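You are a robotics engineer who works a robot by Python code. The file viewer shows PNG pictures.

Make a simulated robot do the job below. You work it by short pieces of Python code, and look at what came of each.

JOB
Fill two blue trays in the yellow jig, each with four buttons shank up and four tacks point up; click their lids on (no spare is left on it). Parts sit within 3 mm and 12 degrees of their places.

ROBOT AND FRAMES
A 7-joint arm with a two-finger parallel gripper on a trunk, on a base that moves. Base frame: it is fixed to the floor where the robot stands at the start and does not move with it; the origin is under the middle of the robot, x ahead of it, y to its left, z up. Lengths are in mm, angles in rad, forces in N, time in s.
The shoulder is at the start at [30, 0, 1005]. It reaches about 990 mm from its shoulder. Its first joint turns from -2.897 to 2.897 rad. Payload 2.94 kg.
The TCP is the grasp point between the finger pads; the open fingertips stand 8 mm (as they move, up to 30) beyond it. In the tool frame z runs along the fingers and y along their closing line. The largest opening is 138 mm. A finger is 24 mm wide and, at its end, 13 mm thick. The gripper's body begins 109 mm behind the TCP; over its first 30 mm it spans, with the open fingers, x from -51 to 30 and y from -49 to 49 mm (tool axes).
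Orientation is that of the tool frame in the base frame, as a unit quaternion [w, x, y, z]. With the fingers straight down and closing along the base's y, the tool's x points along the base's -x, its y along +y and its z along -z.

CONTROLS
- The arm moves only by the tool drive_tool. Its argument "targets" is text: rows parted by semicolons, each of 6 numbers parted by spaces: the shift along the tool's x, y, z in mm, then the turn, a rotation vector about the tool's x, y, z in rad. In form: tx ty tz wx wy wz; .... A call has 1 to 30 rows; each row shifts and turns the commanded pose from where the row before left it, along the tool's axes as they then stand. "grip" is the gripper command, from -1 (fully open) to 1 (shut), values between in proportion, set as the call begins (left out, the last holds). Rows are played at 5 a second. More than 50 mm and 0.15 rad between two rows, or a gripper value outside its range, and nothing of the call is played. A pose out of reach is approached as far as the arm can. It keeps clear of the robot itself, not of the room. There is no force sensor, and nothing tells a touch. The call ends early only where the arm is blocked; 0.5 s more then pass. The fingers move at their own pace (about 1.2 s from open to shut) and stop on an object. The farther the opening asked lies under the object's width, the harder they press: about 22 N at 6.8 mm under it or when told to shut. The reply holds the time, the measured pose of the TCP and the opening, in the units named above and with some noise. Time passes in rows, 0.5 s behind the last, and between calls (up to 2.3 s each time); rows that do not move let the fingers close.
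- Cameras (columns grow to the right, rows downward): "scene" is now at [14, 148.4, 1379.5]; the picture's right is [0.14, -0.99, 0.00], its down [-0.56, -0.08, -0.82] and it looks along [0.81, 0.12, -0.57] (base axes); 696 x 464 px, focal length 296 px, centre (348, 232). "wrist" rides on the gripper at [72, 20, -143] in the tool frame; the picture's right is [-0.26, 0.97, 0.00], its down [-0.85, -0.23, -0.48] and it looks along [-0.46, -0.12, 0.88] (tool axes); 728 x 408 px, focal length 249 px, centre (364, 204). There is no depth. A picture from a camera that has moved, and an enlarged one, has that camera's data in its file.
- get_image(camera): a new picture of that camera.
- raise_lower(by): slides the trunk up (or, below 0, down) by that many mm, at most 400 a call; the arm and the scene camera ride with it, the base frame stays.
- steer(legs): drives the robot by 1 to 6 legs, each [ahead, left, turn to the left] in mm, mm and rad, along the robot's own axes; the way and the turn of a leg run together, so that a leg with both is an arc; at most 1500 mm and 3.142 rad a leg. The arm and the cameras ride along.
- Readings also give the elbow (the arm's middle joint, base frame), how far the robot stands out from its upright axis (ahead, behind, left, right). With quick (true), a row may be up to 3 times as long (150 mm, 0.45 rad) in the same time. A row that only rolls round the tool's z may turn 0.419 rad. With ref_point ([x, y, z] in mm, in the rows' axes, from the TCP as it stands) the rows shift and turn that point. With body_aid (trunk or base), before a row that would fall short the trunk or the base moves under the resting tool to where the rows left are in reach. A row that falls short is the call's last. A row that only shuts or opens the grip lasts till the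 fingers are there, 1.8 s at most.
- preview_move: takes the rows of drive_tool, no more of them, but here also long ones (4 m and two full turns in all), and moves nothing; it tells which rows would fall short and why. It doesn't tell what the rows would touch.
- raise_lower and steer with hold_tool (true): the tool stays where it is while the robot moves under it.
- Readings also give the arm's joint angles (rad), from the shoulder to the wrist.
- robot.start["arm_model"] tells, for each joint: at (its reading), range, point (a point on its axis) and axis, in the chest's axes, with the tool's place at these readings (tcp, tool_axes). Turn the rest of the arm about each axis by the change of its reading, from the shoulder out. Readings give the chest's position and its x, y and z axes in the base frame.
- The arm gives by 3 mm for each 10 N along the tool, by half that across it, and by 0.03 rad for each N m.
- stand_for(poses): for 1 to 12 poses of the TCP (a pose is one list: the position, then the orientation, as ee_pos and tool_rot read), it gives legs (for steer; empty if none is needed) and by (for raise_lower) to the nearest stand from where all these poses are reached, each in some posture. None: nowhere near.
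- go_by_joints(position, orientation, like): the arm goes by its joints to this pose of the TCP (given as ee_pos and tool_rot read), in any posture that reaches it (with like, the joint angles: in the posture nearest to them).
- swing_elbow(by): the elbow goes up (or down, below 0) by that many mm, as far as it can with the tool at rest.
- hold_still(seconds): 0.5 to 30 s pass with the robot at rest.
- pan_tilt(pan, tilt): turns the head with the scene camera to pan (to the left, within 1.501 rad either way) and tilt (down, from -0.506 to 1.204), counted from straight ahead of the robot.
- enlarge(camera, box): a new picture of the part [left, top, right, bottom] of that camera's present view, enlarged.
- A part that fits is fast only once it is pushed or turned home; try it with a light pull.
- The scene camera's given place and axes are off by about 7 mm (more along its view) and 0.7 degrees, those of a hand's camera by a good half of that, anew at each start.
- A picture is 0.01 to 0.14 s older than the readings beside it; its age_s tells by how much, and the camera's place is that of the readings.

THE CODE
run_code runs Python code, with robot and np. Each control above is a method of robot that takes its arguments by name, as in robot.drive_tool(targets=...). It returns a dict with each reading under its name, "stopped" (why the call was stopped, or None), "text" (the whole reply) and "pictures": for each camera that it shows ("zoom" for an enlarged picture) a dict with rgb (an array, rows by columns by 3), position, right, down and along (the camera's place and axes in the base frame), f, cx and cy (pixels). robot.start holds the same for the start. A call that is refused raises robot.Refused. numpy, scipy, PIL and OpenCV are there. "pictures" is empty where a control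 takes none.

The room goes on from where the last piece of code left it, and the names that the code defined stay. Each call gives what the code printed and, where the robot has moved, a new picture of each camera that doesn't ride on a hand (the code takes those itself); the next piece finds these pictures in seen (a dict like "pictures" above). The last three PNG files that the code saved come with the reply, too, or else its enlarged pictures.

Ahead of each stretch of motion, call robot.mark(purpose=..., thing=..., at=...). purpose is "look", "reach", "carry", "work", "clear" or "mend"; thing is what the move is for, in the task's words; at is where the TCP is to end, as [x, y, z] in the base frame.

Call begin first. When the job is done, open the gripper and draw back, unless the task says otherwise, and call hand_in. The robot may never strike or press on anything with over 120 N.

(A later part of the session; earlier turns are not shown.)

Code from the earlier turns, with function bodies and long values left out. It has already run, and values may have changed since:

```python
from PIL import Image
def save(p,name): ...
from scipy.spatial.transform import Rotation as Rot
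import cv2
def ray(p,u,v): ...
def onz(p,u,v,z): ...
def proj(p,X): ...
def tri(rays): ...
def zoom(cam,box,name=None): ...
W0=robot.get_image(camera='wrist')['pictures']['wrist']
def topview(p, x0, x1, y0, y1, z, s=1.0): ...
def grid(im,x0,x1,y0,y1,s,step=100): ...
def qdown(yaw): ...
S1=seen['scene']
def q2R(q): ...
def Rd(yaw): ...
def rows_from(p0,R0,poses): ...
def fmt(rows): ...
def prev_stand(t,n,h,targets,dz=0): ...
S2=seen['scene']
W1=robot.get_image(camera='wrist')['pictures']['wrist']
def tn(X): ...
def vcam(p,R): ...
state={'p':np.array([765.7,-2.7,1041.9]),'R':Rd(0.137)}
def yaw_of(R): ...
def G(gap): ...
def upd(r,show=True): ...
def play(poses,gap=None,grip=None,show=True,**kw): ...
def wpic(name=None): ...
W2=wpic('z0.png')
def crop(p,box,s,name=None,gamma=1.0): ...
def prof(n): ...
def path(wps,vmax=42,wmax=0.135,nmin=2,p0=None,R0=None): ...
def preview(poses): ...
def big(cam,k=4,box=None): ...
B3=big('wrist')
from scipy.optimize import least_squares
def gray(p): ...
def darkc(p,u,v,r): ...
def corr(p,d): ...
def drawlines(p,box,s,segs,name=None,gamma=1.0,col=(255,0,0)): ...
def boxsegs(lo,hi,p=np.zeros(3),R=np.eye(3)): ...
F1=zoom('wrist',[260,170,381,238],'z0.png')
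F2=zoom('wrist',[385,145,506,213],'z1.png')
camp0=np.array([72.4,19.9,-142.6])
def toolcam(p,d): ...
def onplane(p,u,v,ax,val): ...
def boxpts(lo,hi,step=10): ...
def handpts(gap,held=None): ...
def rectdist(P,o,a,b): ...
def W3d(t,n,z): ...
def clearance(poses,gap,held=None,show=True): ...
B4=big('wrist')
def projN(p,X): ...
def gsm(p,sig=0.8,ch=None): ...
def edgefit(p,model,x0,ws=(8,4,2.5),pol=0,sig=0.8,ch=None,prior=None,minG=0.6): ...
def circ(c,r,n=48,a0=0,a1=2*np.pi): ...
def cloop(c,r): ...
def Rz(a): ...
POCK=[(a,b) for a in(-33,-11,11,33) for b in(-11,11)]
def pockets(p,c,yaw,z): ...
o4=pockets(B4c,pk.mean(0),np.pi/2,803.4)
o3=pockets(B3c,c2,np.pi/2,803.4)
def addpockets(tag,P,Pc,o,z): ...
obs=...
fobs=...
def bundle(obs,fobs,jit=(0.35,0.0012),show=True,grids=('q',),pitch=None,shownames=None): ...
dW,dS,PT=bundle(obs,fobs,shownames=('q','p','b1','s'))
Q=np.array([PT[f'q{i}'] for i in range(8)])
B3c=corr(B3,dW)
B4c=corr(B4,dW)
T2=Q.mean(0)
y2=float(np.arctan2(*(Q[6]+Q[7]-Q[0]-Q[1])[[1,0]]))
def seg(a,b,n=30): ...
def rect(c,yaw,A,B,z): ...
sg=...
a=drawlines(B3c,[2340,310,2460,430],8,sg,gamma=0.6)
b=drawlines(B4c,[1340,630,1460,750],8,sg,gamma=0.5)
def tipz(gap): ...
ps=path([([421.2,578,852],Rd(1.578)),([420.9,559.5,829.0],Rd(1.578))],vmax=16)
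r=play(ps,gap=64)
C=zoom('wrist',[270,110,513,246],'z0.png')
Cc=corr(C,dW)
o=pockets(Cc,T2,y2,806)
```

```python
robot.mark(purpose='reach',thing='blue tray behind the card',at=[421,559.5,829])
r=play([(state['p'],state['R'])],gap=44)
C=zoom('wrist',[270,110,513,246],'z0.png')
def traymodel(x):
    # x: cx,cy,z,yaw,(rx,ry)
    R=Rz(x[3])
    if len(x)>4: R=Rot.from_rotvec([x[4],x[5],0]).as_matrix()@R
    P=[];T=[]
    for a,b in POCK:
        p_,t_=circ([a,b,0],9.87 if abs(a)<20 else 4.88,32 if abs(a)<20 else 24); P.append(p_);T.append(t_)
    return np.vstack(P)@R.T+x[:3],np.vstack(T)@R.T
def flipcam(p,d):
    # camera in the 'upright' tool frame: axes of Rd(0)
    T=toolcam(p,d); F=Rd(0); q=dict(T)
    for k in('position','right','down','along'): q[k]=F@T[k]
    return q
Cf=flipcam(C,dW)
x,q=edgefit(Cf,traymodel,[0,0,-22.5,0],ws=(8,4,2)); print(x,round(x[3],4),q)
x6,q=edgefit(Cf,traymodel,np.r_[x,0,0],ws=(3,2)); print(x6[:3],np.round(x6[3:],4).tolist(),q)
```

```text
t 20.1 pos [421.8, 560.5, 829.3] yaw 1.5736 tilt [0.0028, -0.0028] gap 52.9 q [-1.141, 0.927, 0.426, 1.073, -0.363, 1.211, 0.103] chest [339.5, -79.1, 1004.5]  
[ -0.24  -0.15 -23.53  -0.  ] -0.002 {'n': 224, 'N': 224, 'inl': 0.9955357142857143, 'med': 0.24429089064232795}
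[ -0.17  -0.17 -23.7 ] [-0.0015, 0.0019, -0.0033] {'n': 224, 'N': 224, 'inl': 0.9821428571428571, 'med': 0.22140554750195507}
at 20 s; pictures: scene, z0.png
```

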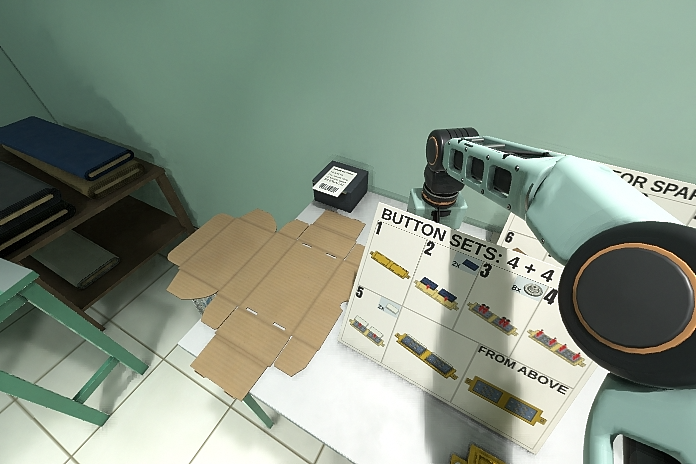

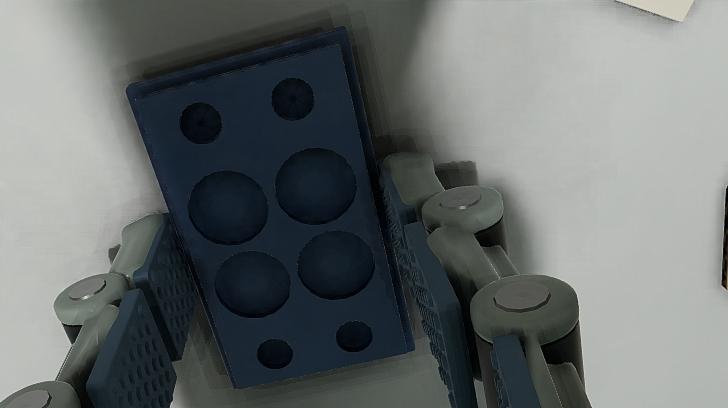

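```python
def chestcam(p,cp,h):
    q=dict(p); R=Rz(-h); q['position']=R@(p['position']-[cp[0],cp[1],0])
    for k in('right','down','along'): q[k]=R@p[k]
    return q
S1c=corr(S1,dS); S2c=corr(S2,dS); W2c=corr(W2,dW); W1c=corr(W1,dW)
crop(S2,[280,260,480,464],5,'z0.png'); crop(W2,[430,0,680,110],6,'z1.png')
print(tri([ray(chestcam(S1c,[0.9,0.4],0),295,297.5),ray(chestcam(S2c,[339.5,-79.1],0.1373),360,384.5)]))
for z in (845,865,885): 
    X=onz(S2c,360,384.5,z); print(X,tn(X),onz(chestcam(S2c,[339.5,-79.1],0.1373),360,384.5,z),onz(chestcam(S1c,[0.9,0.4],0),295,297.5,z))
print([tn(onz(W2c,u,v,798)) for u,v in[(195,150),(300,97),(420,35)]],[tn(onz(S2c,u,v,798)) for u,v in[(553,216),(260,464)]])
```

```text
(array([103.23, 164.78, 834.41]), [0.24080199025368718, 0.24080199025367105])
[417.    97.91 845.  ] [315.13 290.03 845.  ] [101.   164.74 845.  ] [100.83 163.52 845.  ]
[413.26  97.08 865.  ] [312.28 287.47 865.  ] [ 97.18 164.43 865.  ] [ 95.9  161.37 865.  ]
[409.52  96.25 885.  ] [309.43 284.91 885.  ] [ 93.36 164.11 885.  ] [ 90.96 159.22 885.  ]
[array([925.81, 293.34, 798.  ]), array([733.64, 294.14, 798.  ]), array([553.11, 293.42, 798.  ])] [array([929.4 , 294.54, 798.  ]), array([140.7 , 304.47, 798.  ])]
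at 20 s; pictures: z0.png, z1.png
```

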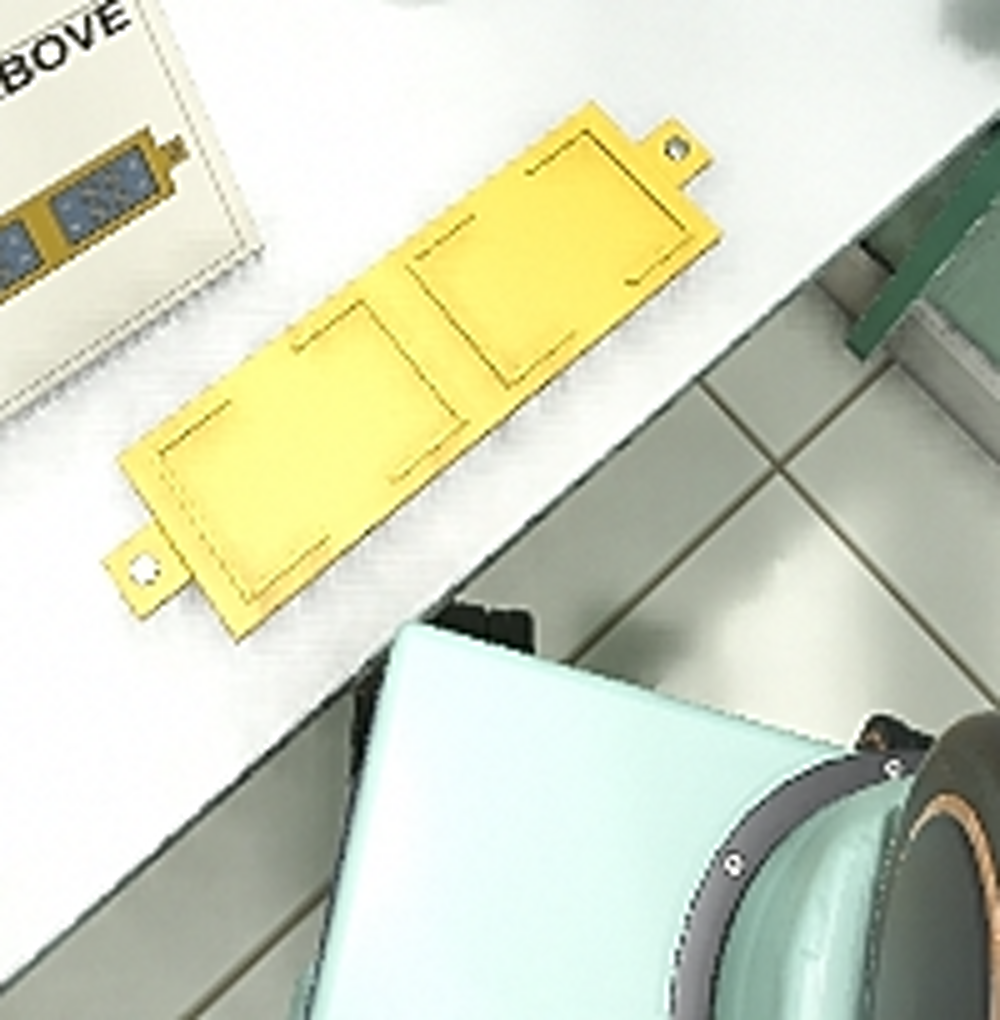

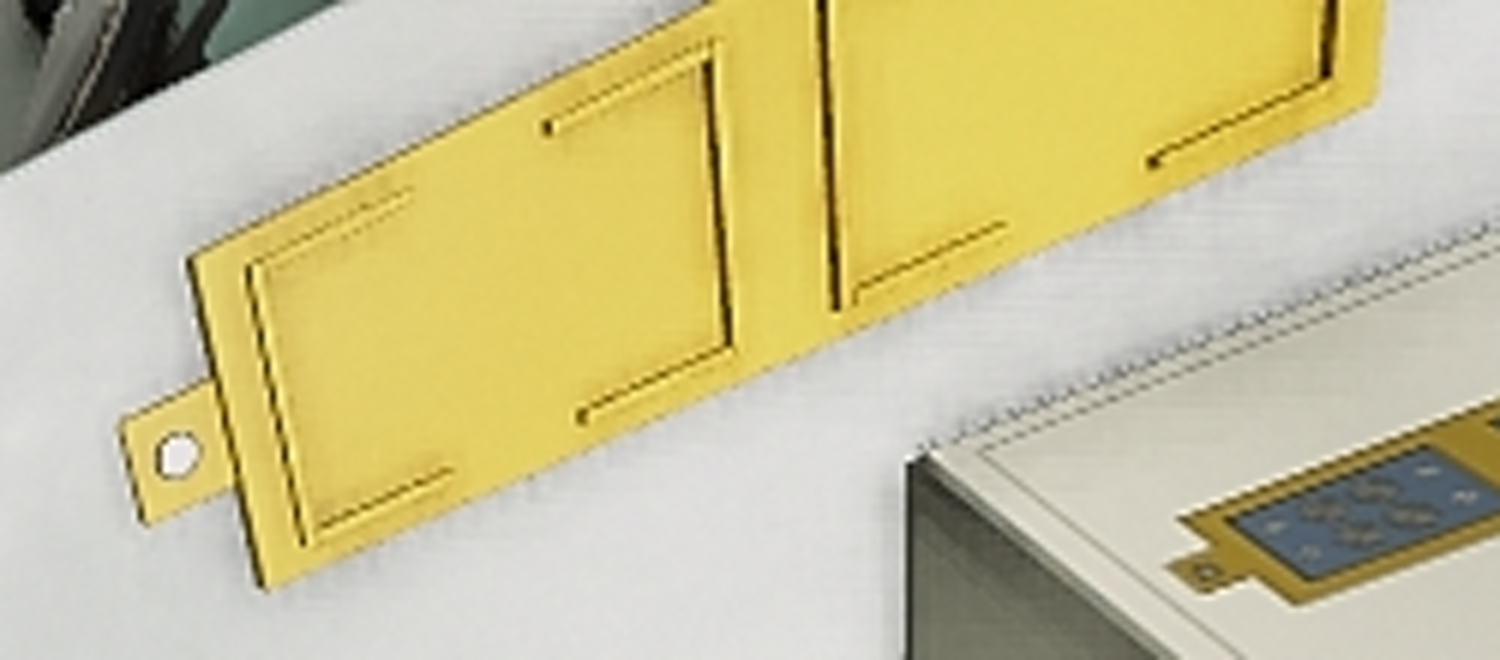

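```python
a=crop(W1,[100,0,360,120],5,None,0.6); b=crop(W2,[380,0,520,60],5,None,0.5)
Image.fromarray(a).save('z0.png')
ims=[]
for z in (30,120):
    im=topview(W1c,200,800,-700,0,z,1.0); im=(255*(im/255)**0.6).astype(np.uint8)
    im=grid(im,200,800,-700,0,1.0,100); cv2.circle(im,(79,800-340),283,(0,255,0),1); ims.append(im)
im=topview(corr(W0,dW),200,800,-700,0,30,1.0); ims.append(grid(im,200,800,-700,0,1.0,100))
Image.fromarray(np.hstack(ims)).save('top.png')
```

```text
at 20 s; pictures: z0.png
```

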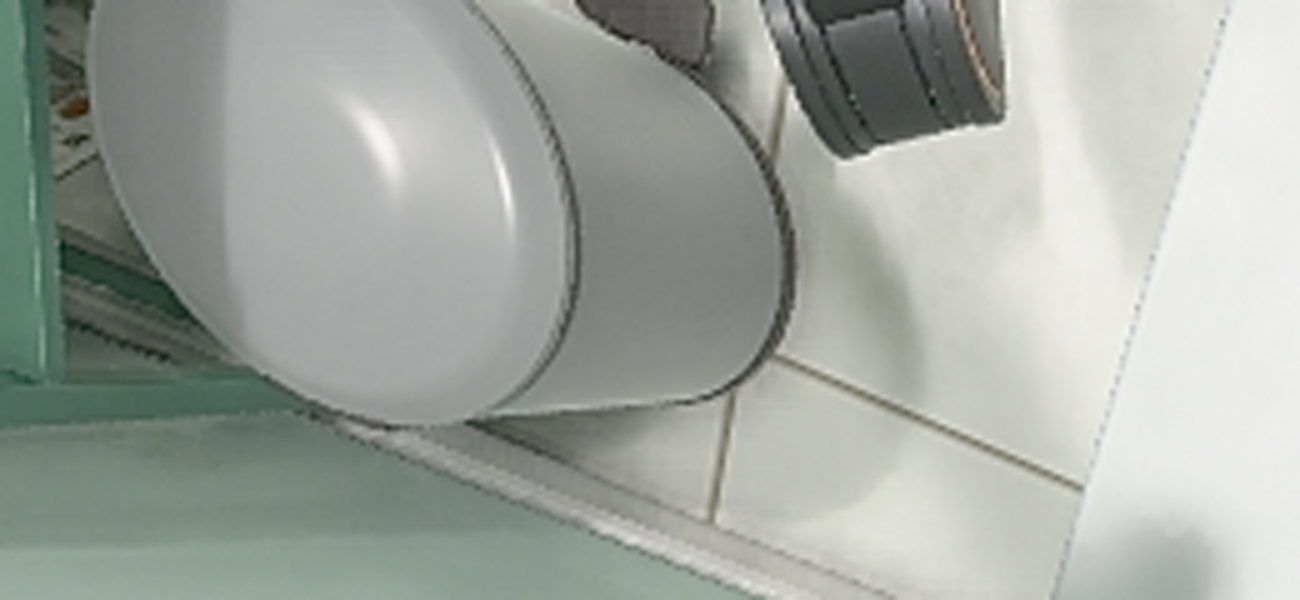

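View /workdir/runs/start0/top.png

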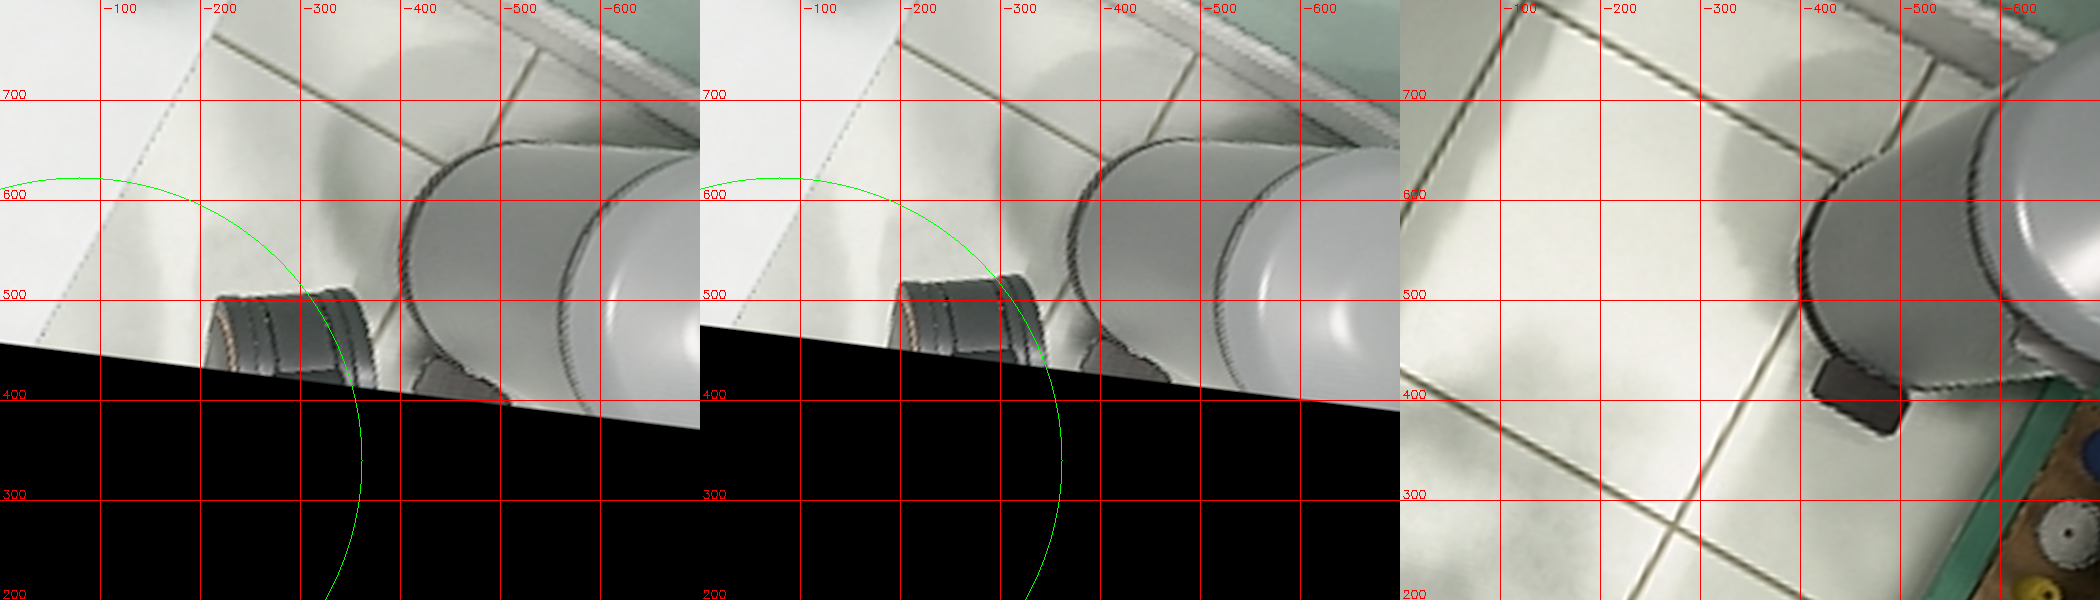

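```python
JY=-0.512
ps=path([([421.5,575,850],Rd(1.578)),([423,590,900],Rd(1.578)),([428,588,950],Rd(1.56)),([470,555,1005],Rd(1.42)),([600,440,1035],Rd(1.0)),([715,290,1015],Rd(0.45)),([690,185,950],Rd(-0.15)),([622,105,885],Rd(JY))],vmax=40)
cl=clearance(ps,53,held=8); t=preview(ps); print(tn(ps[-1][0]))
if min(v[0] for v in cl.values())>18 and 'every row' in t and len(ps)<=30:
    robot.mark(purpose='carry',thing='blue tray to the yellow jig',at=[470,146,833])
    r=play(ps)
    C=wpic('z0.png')
```

```text
{'card1': (23, 0, [97.0, 43.0, -180.0]), 'card2': (43, 8, [-45.0, -27.0, 30.0]), 'spool': (22, 1, [-45.0, -27.0, 30.0]), 'gus': (41, 0, [45.0, 27.0, 30.0])}
25 rows: every row is in reach
[490.21 396.86 885.  ]
t 25.7 pos [623.8, 104.3, 884.2] yaw -0.5137 tilt [0.0014, -0.0024] gap 52.9 q [-0.401, -0.021, 0.077, 2.32, 0.0, 0.843, 1.127] chest [341.2, -79.0, 1004.4]
at 26 s; pictures: scene, z0.png
```

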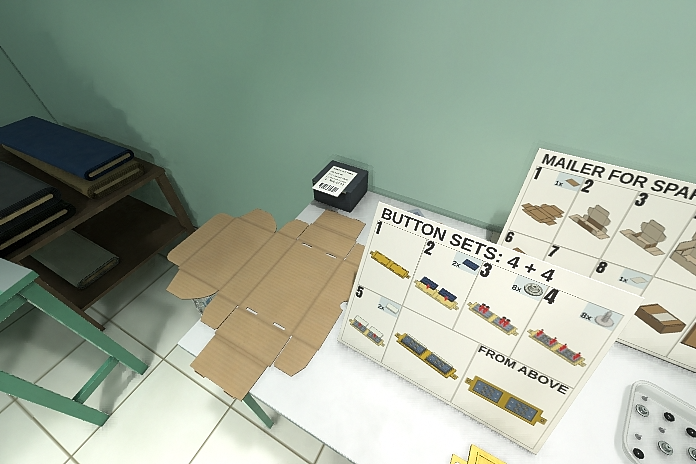

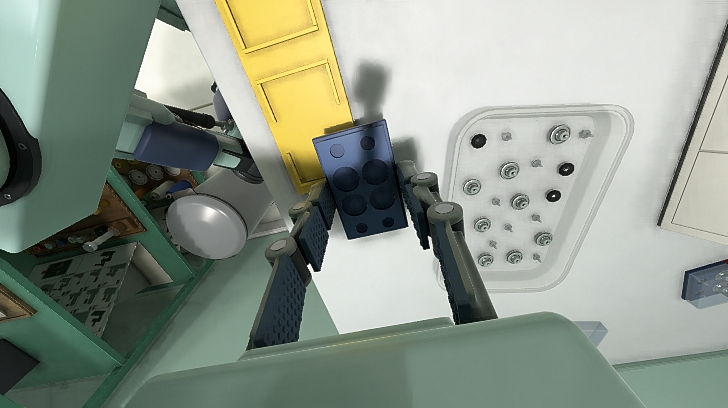

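```python
B5=big('wrist')
def resync(r,keepR=None):
    upd(r); state['p']=state['m'].copy(); state['R']=state['mR'] if keepR is None else keepR
robot.mark(purpose='carry',thing='blue tray to the yellow jig',at=[470,146,833])
v=Rz(-0.137)@[-65,-5,0]
r=robot.steer(legs=[[float(v[0]),float(v[1]),0.0]]); print(r['text'])
robot.mark(purpose='look',thing='yellow jig and dish',at=[559,99,884])
r=robot.pan_tilt(pan=0.2,tilt=1.0); upd(r)
B6=big('wrist'); crop(B6,[700,0,2000,1100],1,'z0.png');
```

```text
clock: 26.9
ee_pos: [557.4, 99.2, 885.0]
tool_rot: [0.0, 0.253, 0.967, -0.001]
finger_gap: 52.9
joint angles: [-0.401, -0.019, 0.077, 2.32, 0.0, 0.843, 1.127]
elbow: [329.6, -65.2, 1364.0]
trunk travel left (down, up): [-224.0, 230.0]
robot x, y, heading: [276.8, -80.4, 0.139]
stands out: [359.0, 283.0, 283.0, 283.0]
chest position: [274.5, -84.0, 1003.8]
chest axes: [[0.9906, 0.1369, 0.0001], [-0.1369, 0.9906, 0.0], [-0.0001, 0.0, 1.0]]
head pan, tilt: [1.4, 0.801]
t 28.7 pos [557.1, 99.2, 884.9] yaw -0.5118 tilt [0.0014, -0.0024] gap 52.9 q [-0.401, -0.019, 0.077, 2.32, 0.0, 0.843, 1.127] chest [274.3, -84.0, 1003.8]
at 29 s; pictures: scene, z0.png
```

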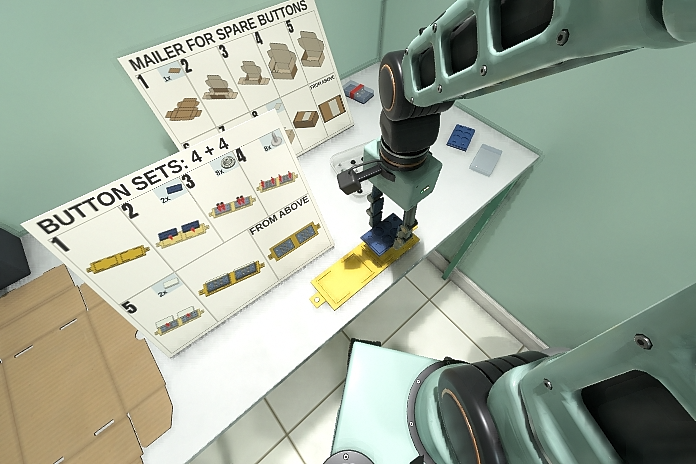

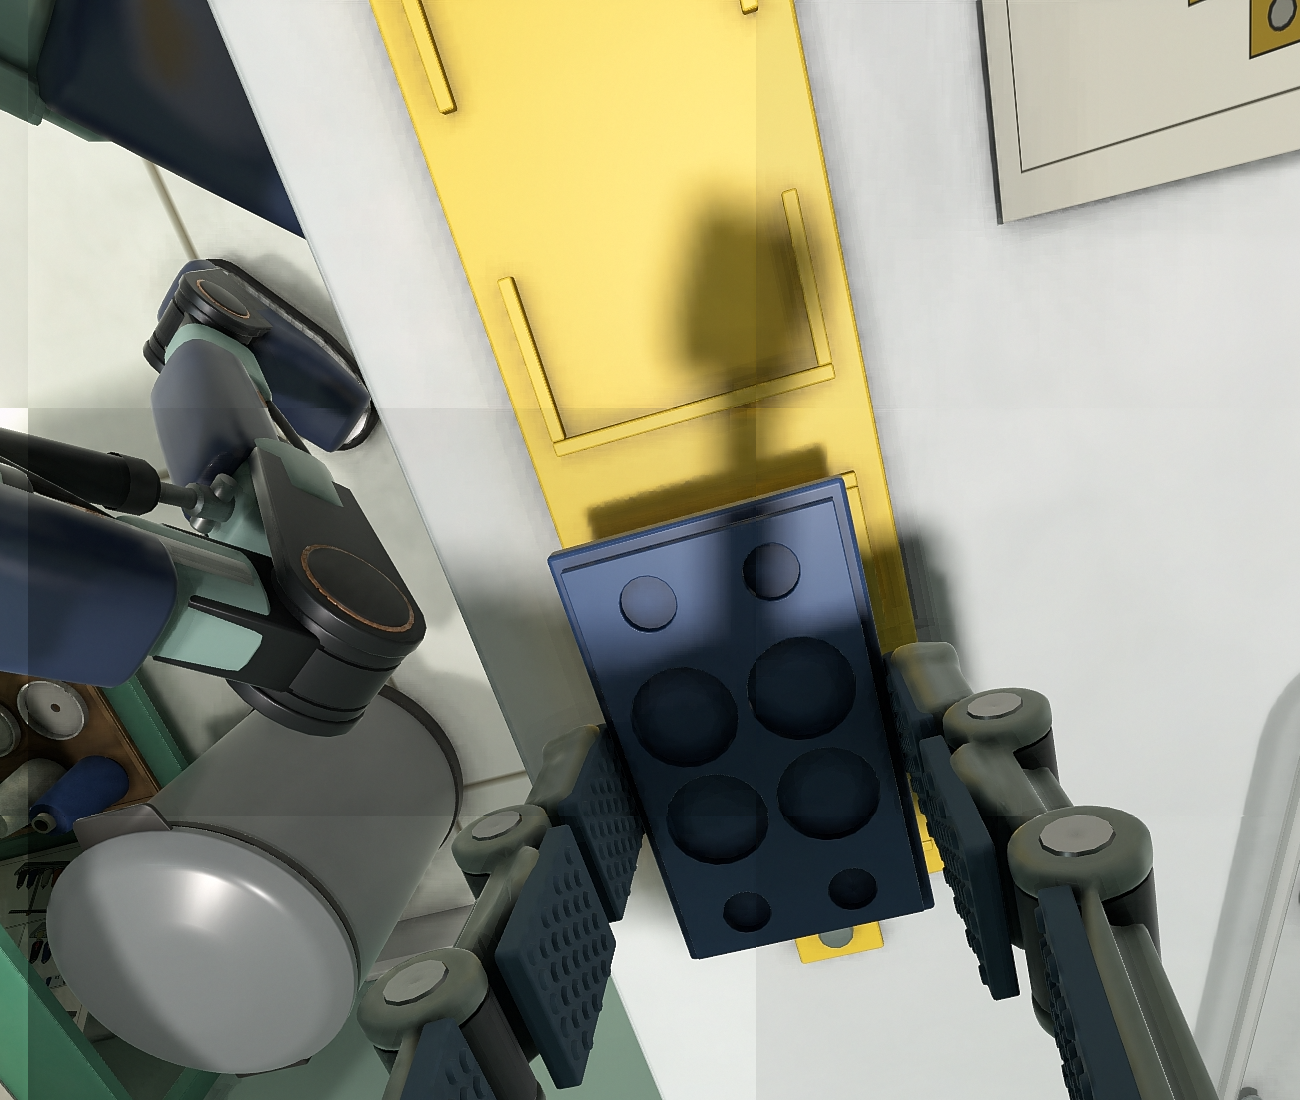

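```python
def rectview(p,c,yaw,A,B,z,s,gamma=1.0):
    a=np.arange(A[0],A[1],1/s)+0.5/s; b=np.arange(B[1],B[0],-1/s)-0.5/s
    AA,BB=np.meshgrid(a,b); X=np.stack([AA,BB,0*AA],-1)@Rz(yaw).T+np.r_[c[:2],z]
    uv=projN(p,X)-0.5
    im=cv2.remap(np.asarray(p['rgb']).astype(np.uint8),uv[...,0].astype(np.float32),uv[...,1].astype(np.float32),cv2.INTER_CUBIC)
    return (255*(im/255.)**gamma).astype(np.uint8)
def ticks(im,A,B,s,step=10):
    im=im.copy()
    for a in range(int(np.ceil(A[0]/step))*step,int(A[1]),step):
        for b in range(int(np.ceil(B[0]/step))*step,int(B[1]),step):
            cv2.drawMarker(im,(int((a-A[0])*s),int((B[1]-b)*s)),(255,0,0),cv2.MARKER_CROSS,9 if a==0 or b==0 else 4)
        cv2.putText(im,str(a),(int((a-A[0])*s)-8,12),0,0.4,(255,0,0),1)
    return im
B5c=corr(B5,dW); B6c=corr(B6,dW); S6=zoom('scene',[300,205,440,320]); S6c=corr(S6,dS)
JC=np.array([519.,119.5])
A=(-135,135);Bq=(-45,45)
Image.fromarray(np.vstack([ticks(rectview(p,JC,JY,A,Bq,805,6),A,Bq,6) for p in (B5c,B6c,S6c)])).save('z0.png')
x,q=edgefit(flipcam(B6,dW),traymodel,[0,0,-23.5,0,0,0],ws=(5,3,2)); print(x[:3],np.round(x[3:],4).tolist(),q)
```

```text
[ -0.29  -0.11 -23.44] [-0.0034, -0.0026, -0.0001] {'n': 223, 'N': 224, 'inl': 0.8923766816143498, 'med': 0.25681920950416814}
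at 29 s; pictures: z0.png
```

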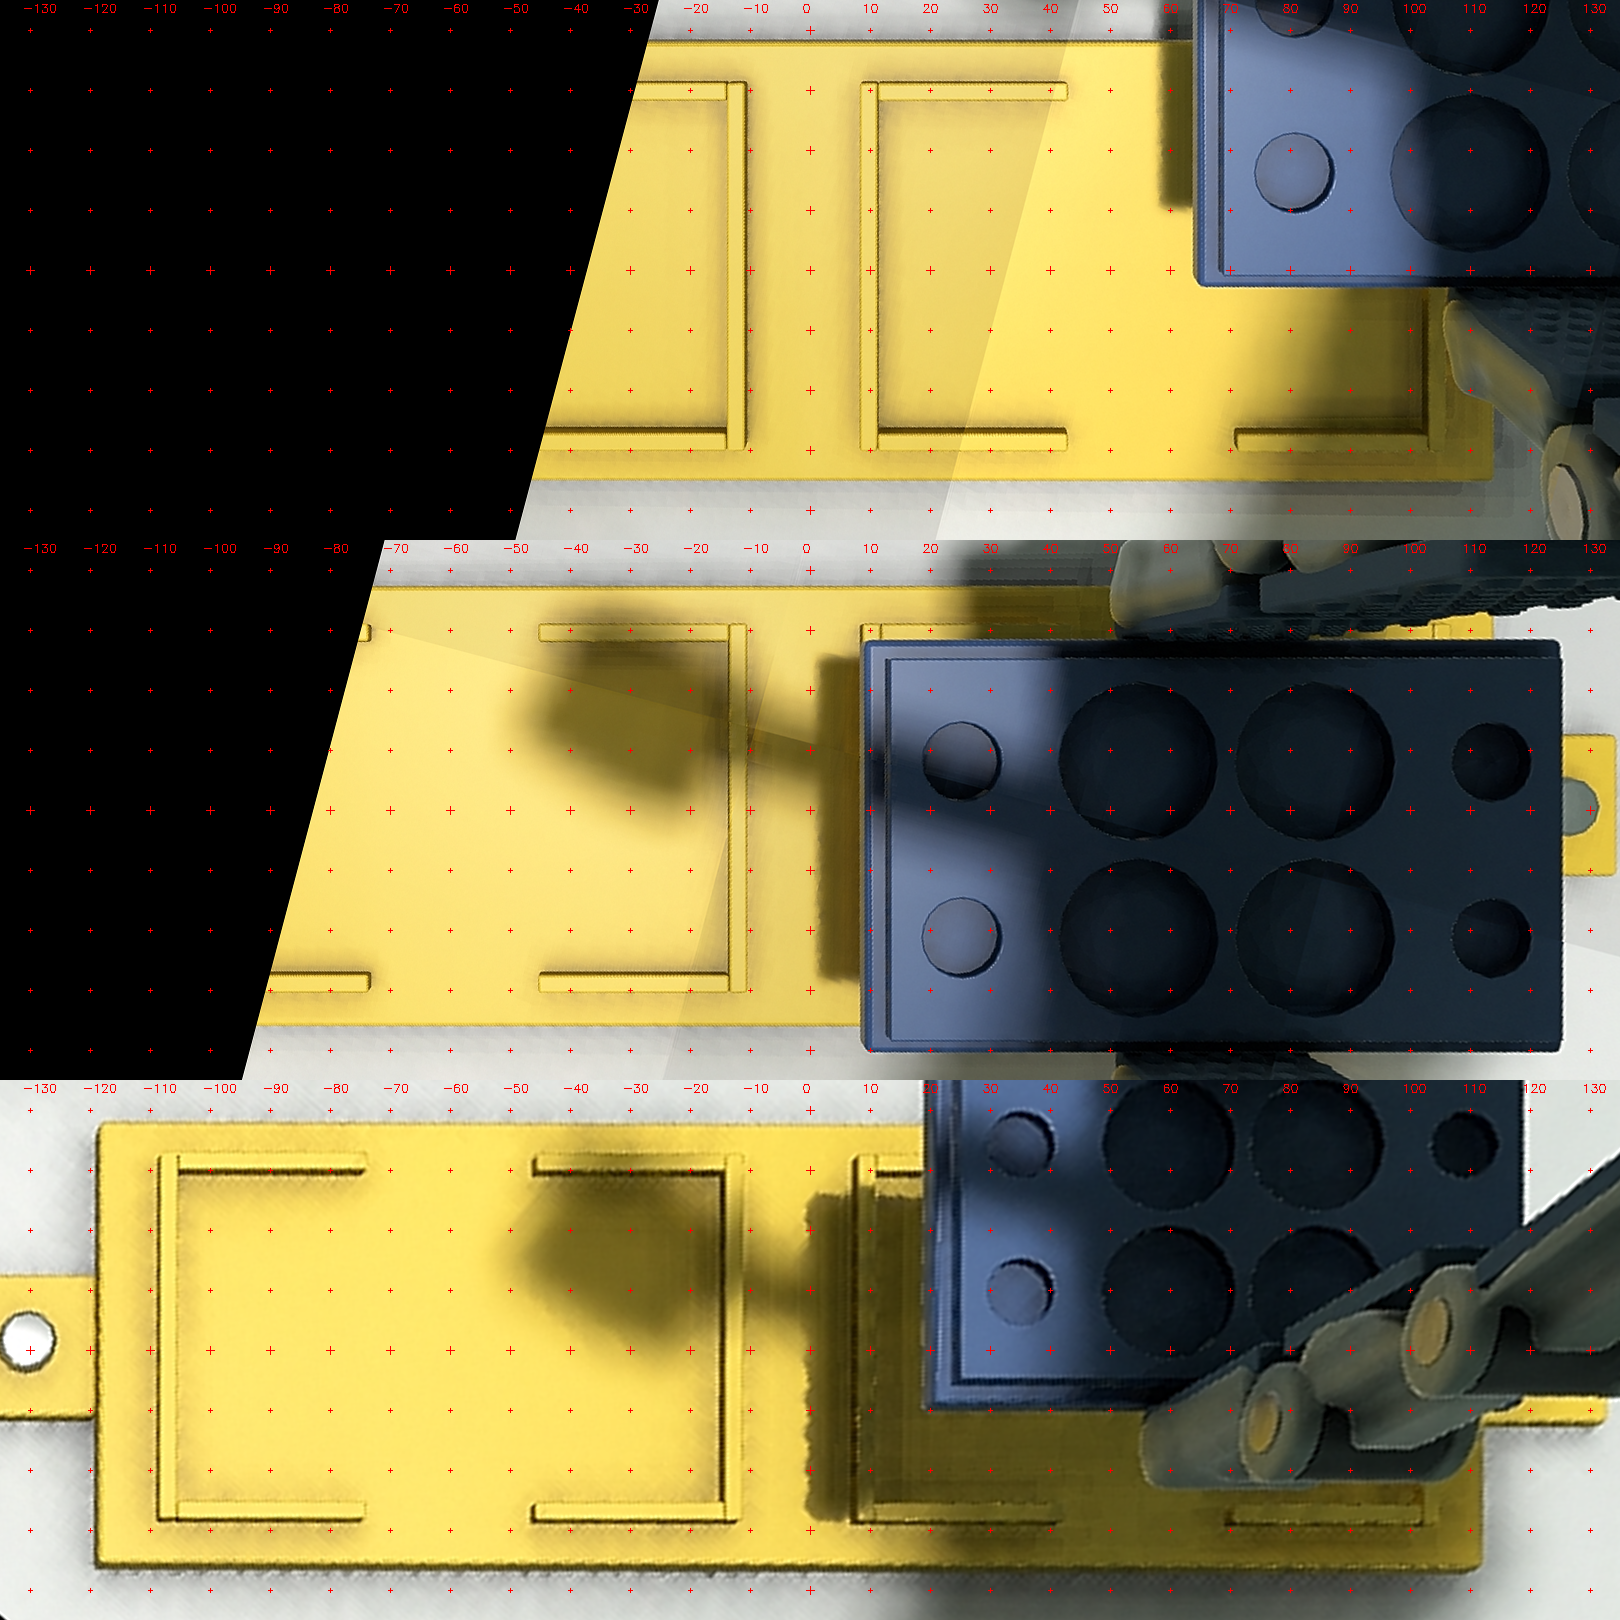

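```python
def J(a,b,z=0): return np.r_[JC,z]+Rz(JY)@[a,b,0]
NL=J(-59.3,0.55); NR=J(57.2,0.6); print(NL,NR)
state['p']=np.array([557.2,99.2,884.9]); state['R']=Rd(JY)
tgt=NL+Rz(JY)@[0.25,0.1,0]
ps=path([(tgt+Rz(JY)@[22,0,862],Rd(JY)),(tgt+[0,0,843.5],Rd(JY))],vmax=28)
cl=clearance(ps,53,held=8); t=preview(ps+[(tgt+[0,0,833],Rd(JY))])
if 'every row' in t:
    robot.mark(purpose='carry',thing='blue tray to the yellow jig',at=[float(tgt[0]),float(tgt[1]),833.5])
    r=play(ps)
    C=zoom('wrist',[243,70,486,206]); C2=zoom('wrist',[182,60,546,264],'z1.png')
    Image.fromarray(ticks(rectview(flipcam(C2,dW),[0,0],0,(-70,70),(-45,45),-38.5,10),(-70,70),(-45,45),10)).save('z0.png')
```

```text
[467.57 149.03   0.  ] [569.16  92.     0.  ]
{'card1': (26, 4, [-16.0, 60.0, 4.0])}
6 rows: every row is in reach
t 33.0 pos [467.9, 152.9, 844.9] yaw -0.5137 tilt [0.0014, -0.0024] gap 52.9 q [-2.447, -0.178, -1.555, 2.445, -0.274, 0.719, 1.751] chest [274.2, -84.1, 1004.2]
at 33 s; pictures: scene, z1.png, z0.png
```

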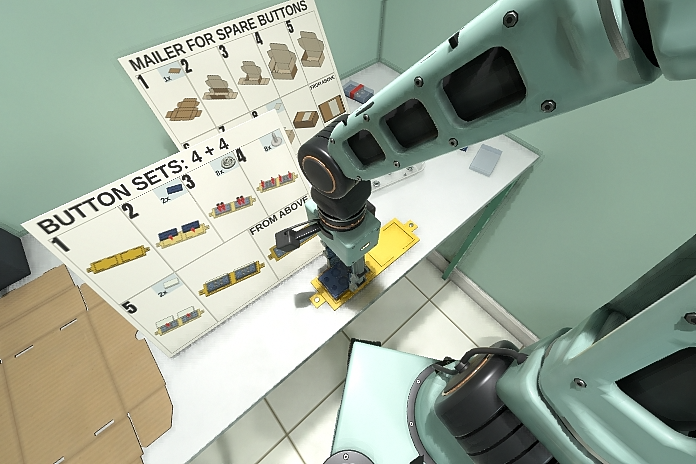

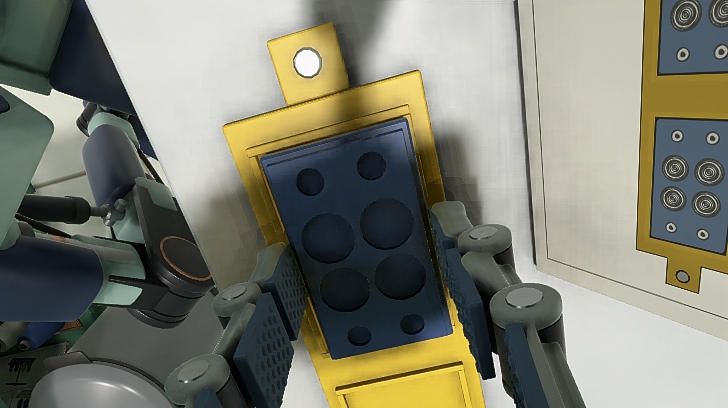

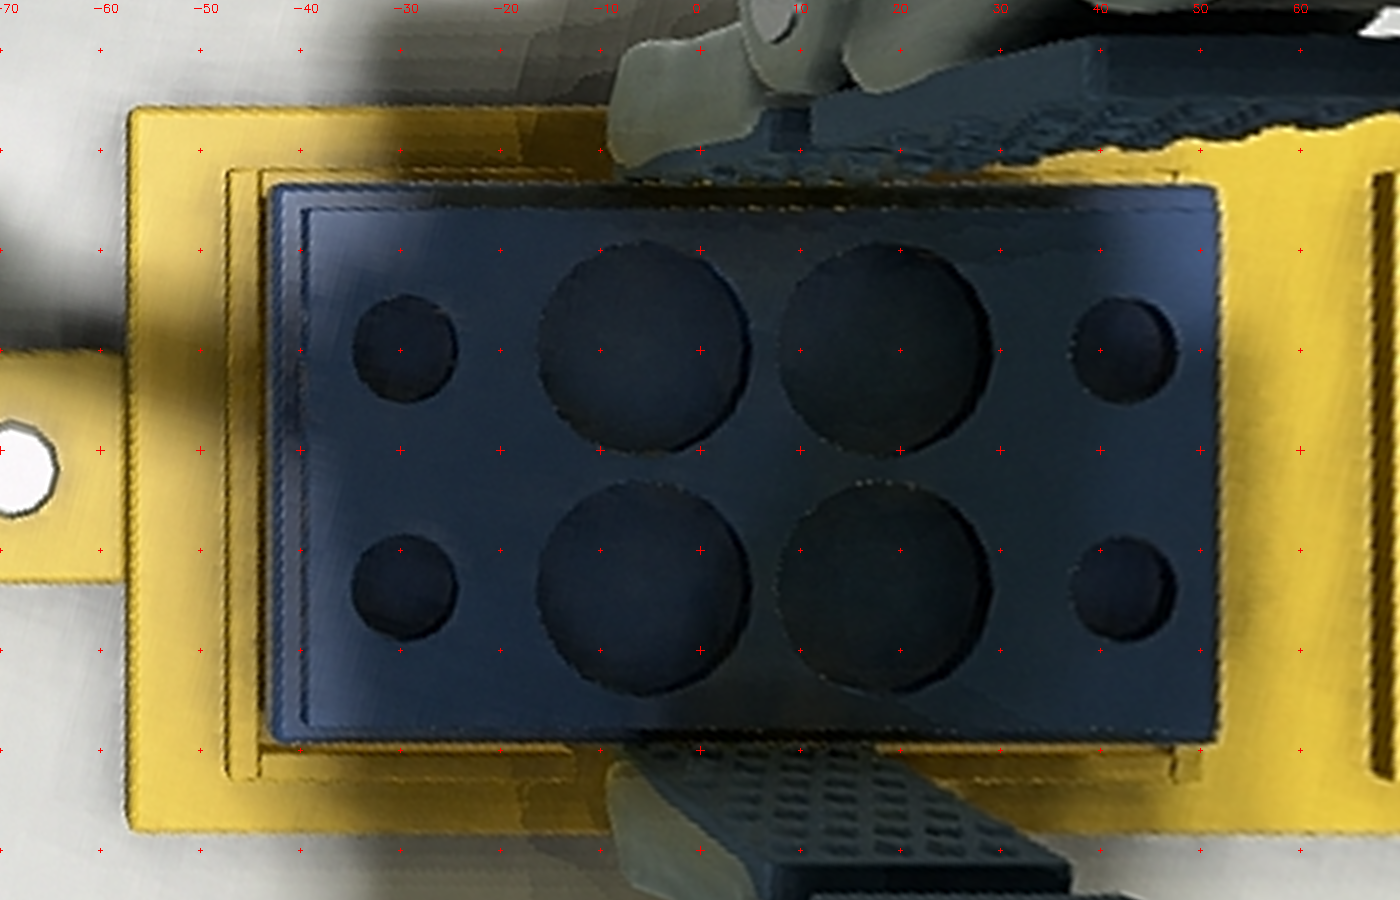

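```python
C2=zoom('wrist',[212,60,516,230]); print(C2['position'],C2['position']-Rd(JY)@camp0)
NLn,NWd,RW=45.7,27.75,3.0
def nestmodel(segs):
    def m(x):
        P=[];T=[]
        for a,b,n in segs:
            p_,t_=seg(list(a)+[0],list(b)+[0],n); P.append(p_);T.append(t_)
        R=Rz(x[3]); return np.vstack(P)@R.T+x[:3],np.vstack(T)@R.T
    return m
Cf=flipcam(C2,dW)
im=ticks(rectview(Cf,[0,0],0,(-60,75),(-42,42),-39.9,12,0.8),(-60,75),(-42,42),12,5); Image.fromarray(im).save('z0.png')
```

```text
[414.8 204.4 987.1] [468.17 151.58 844.5 ]
at 33 s; pictures: z0.png
```

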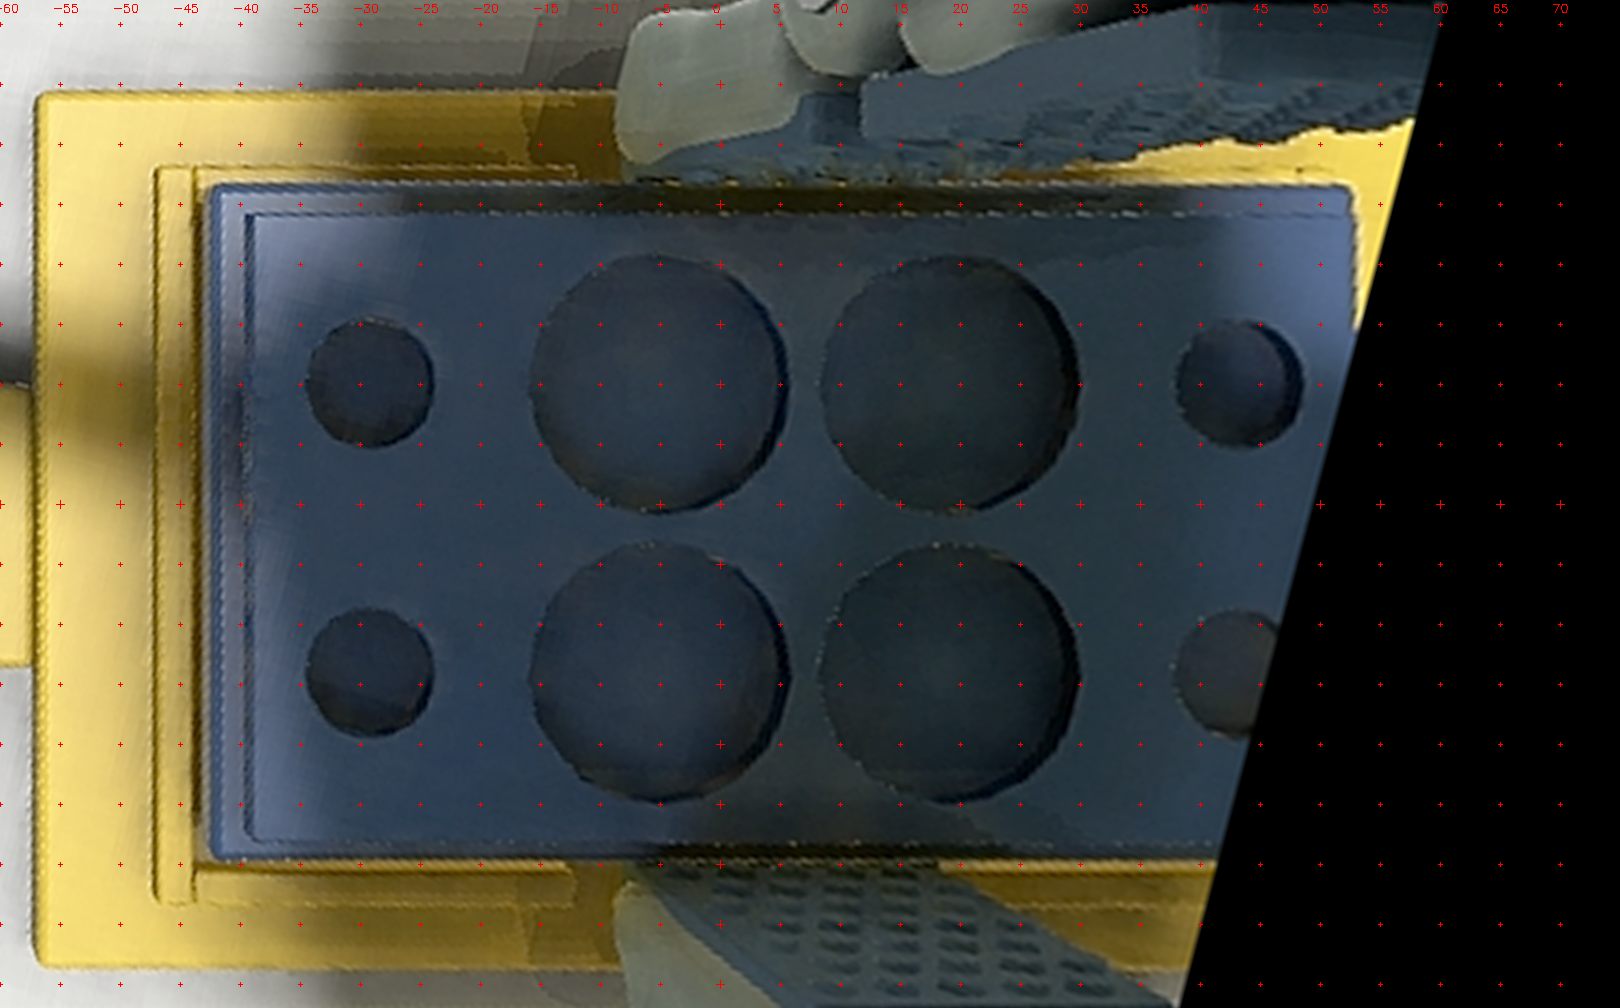

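```python
def rel(da,db,dz,dyaw=0):
    y=yaw_of(state['R']); return state['p']+Rz(y)@[da,db,dz],Rd(y+dyaw)
robot.mark(purpose='carry',thing='blue tray into the left nest',at=[float(NL[0]),float(NL[1]),833.5])
r=play([rel(2.1,-2.45,-2),rel(2.1,-2.45,-5),rel(2.1,-2.45,-8.5),rel(2.1,-2.45,-11.2)])
C2=zoom('wrist',[212,70,516,240]); Cf=flipcam(C2,dW)
x,q=edgefit(Cf,traymodel,[0,0,-23.5,0,0,0],ws=(5,3,2)); print(x[:3],np.round(x[3:],4).tolist(),q)
im=ticks(rectview(Cf,[0,0],0,(-60,65),(-42,42),-28.5,12,0.8),(-60,65),(-42,42),12,5); Image.fromarray(im).save('z0.png')
zoom('scene',[300,240,416,317],'z1.png');
```

```text
t 34.1 pos [469.6, 147.7, 838.3] yaw -0.5113 tilt [0.0004, -0.0063] gap 52.9 q [-2.505, -0.182, -1.627, 2.456, -0.288, 0.702, 1.751] chest [273.4, -84.8, 1004.9]  
[ -0.21  -0.18 -23.57] [-0.0006, 0.0007, -0.0011] {'n': 224, 'N': 224, 'inl': 0.9910714285714286, 'med': 0.23587984677402624}
at 34 s; pictures: scene, z0.png, z1.png
```

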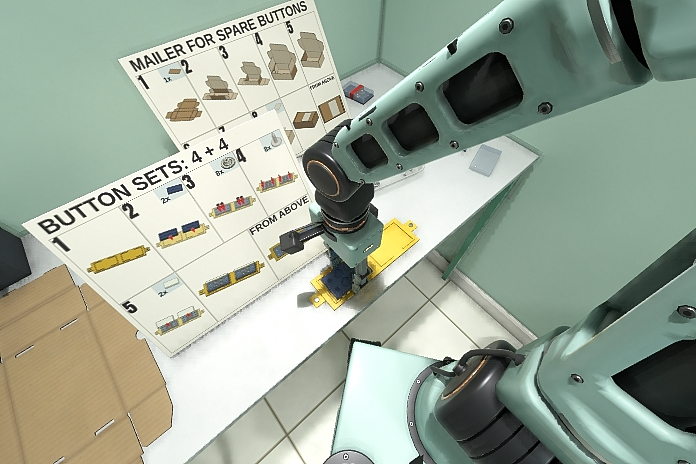

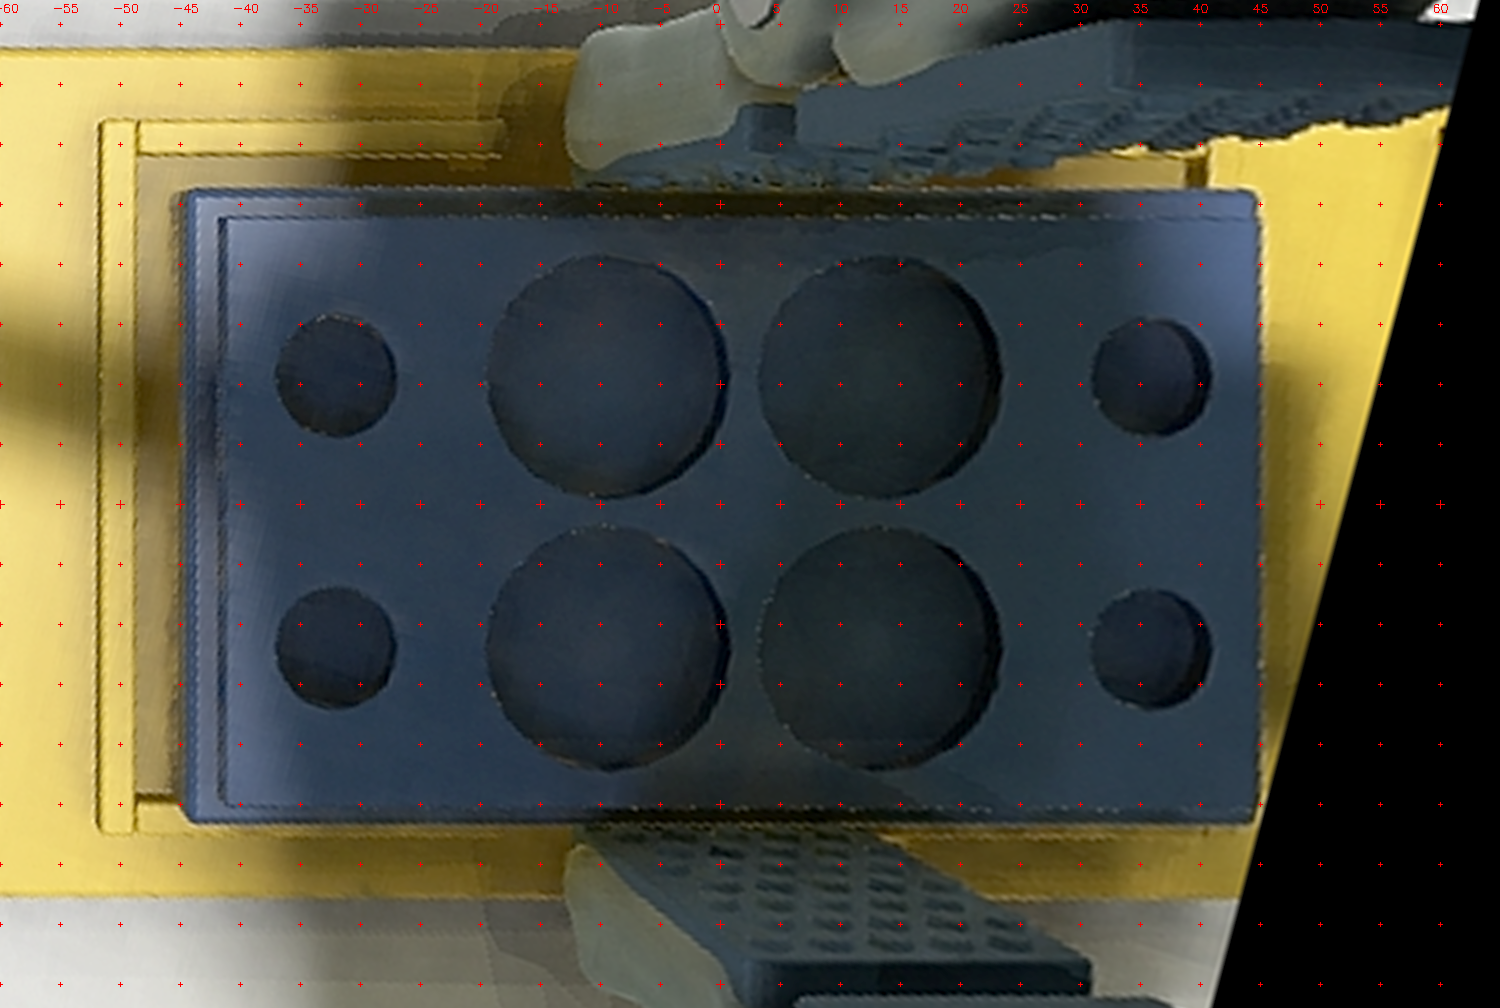

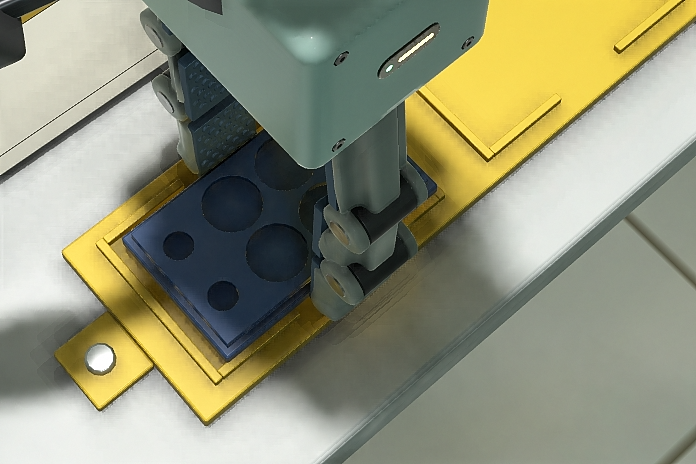

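```python
print(state['r']['text'])
r=robot.hold_still(seconds=0.5); upd(r); print(state['p'])
C2=zoom('wrist',[212,70,516,240]); Cf=flipcam(C2,dW)
segs=[((-48.7,-29,),(-48.7,29),30),((-45.7,-26),(-45.7,26),30),((-44,30.75),(-16,30.75),20),((-44,27.75),(-16,27.75),20),((-44,-30.75),(-16,-30.75),20)]
im=ticks(rectview(Cf,[0,0],0,(-60,65),(-42,42),-34,12,0.8),(-60,65),(-42,42),12,5); Image.fromarray(im).save('z0.png')
save(wpic(),'z1.png')
```

```text
clock: 34.1
ee_pos: [469.6, 147.7, 838.3]
tool_rot: [0.001, 0.253, 0.968, -0.003]
finger_gap: 52.9
joint angles: [-2.505, -0.182, -1.627, 2.456, -0.288, 0.702, 1.751]
elbow: [379.5, -81.0, 1356.7]
joints allow a turn about the tool's z of: [1.396, -5.76]
trunk travel left (down, up): [-224.0, 230.0]
robot x, y, heading: [276.5, -80.5, 0.139]
stands out: [283.0, 283.0, 286.0, 283.0]
chest position: [273.4, -84.8, 1004.9]
chest axes: [[0.9906, 0.1368, 0.001], [-0.1368, 0.9906, 0.0012], [-0.0008, -0.0013, 1.0]]
head pan, tilt: [0.199, 1.0]
t 34.6 pos [469.6, 147.8, 838.3] yaw -0.5113 tilt [0.0004, -0.0063] gap 52.9 q [-2.501, -0.18, -1.621, 2.456, -0.286, 0.703, 1.749] chest [273.4, -84.7, 1004.5]  
[468.47 145.83 832.3 ]
at 35 s; pictures: scene, z0.png, z1.png
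```

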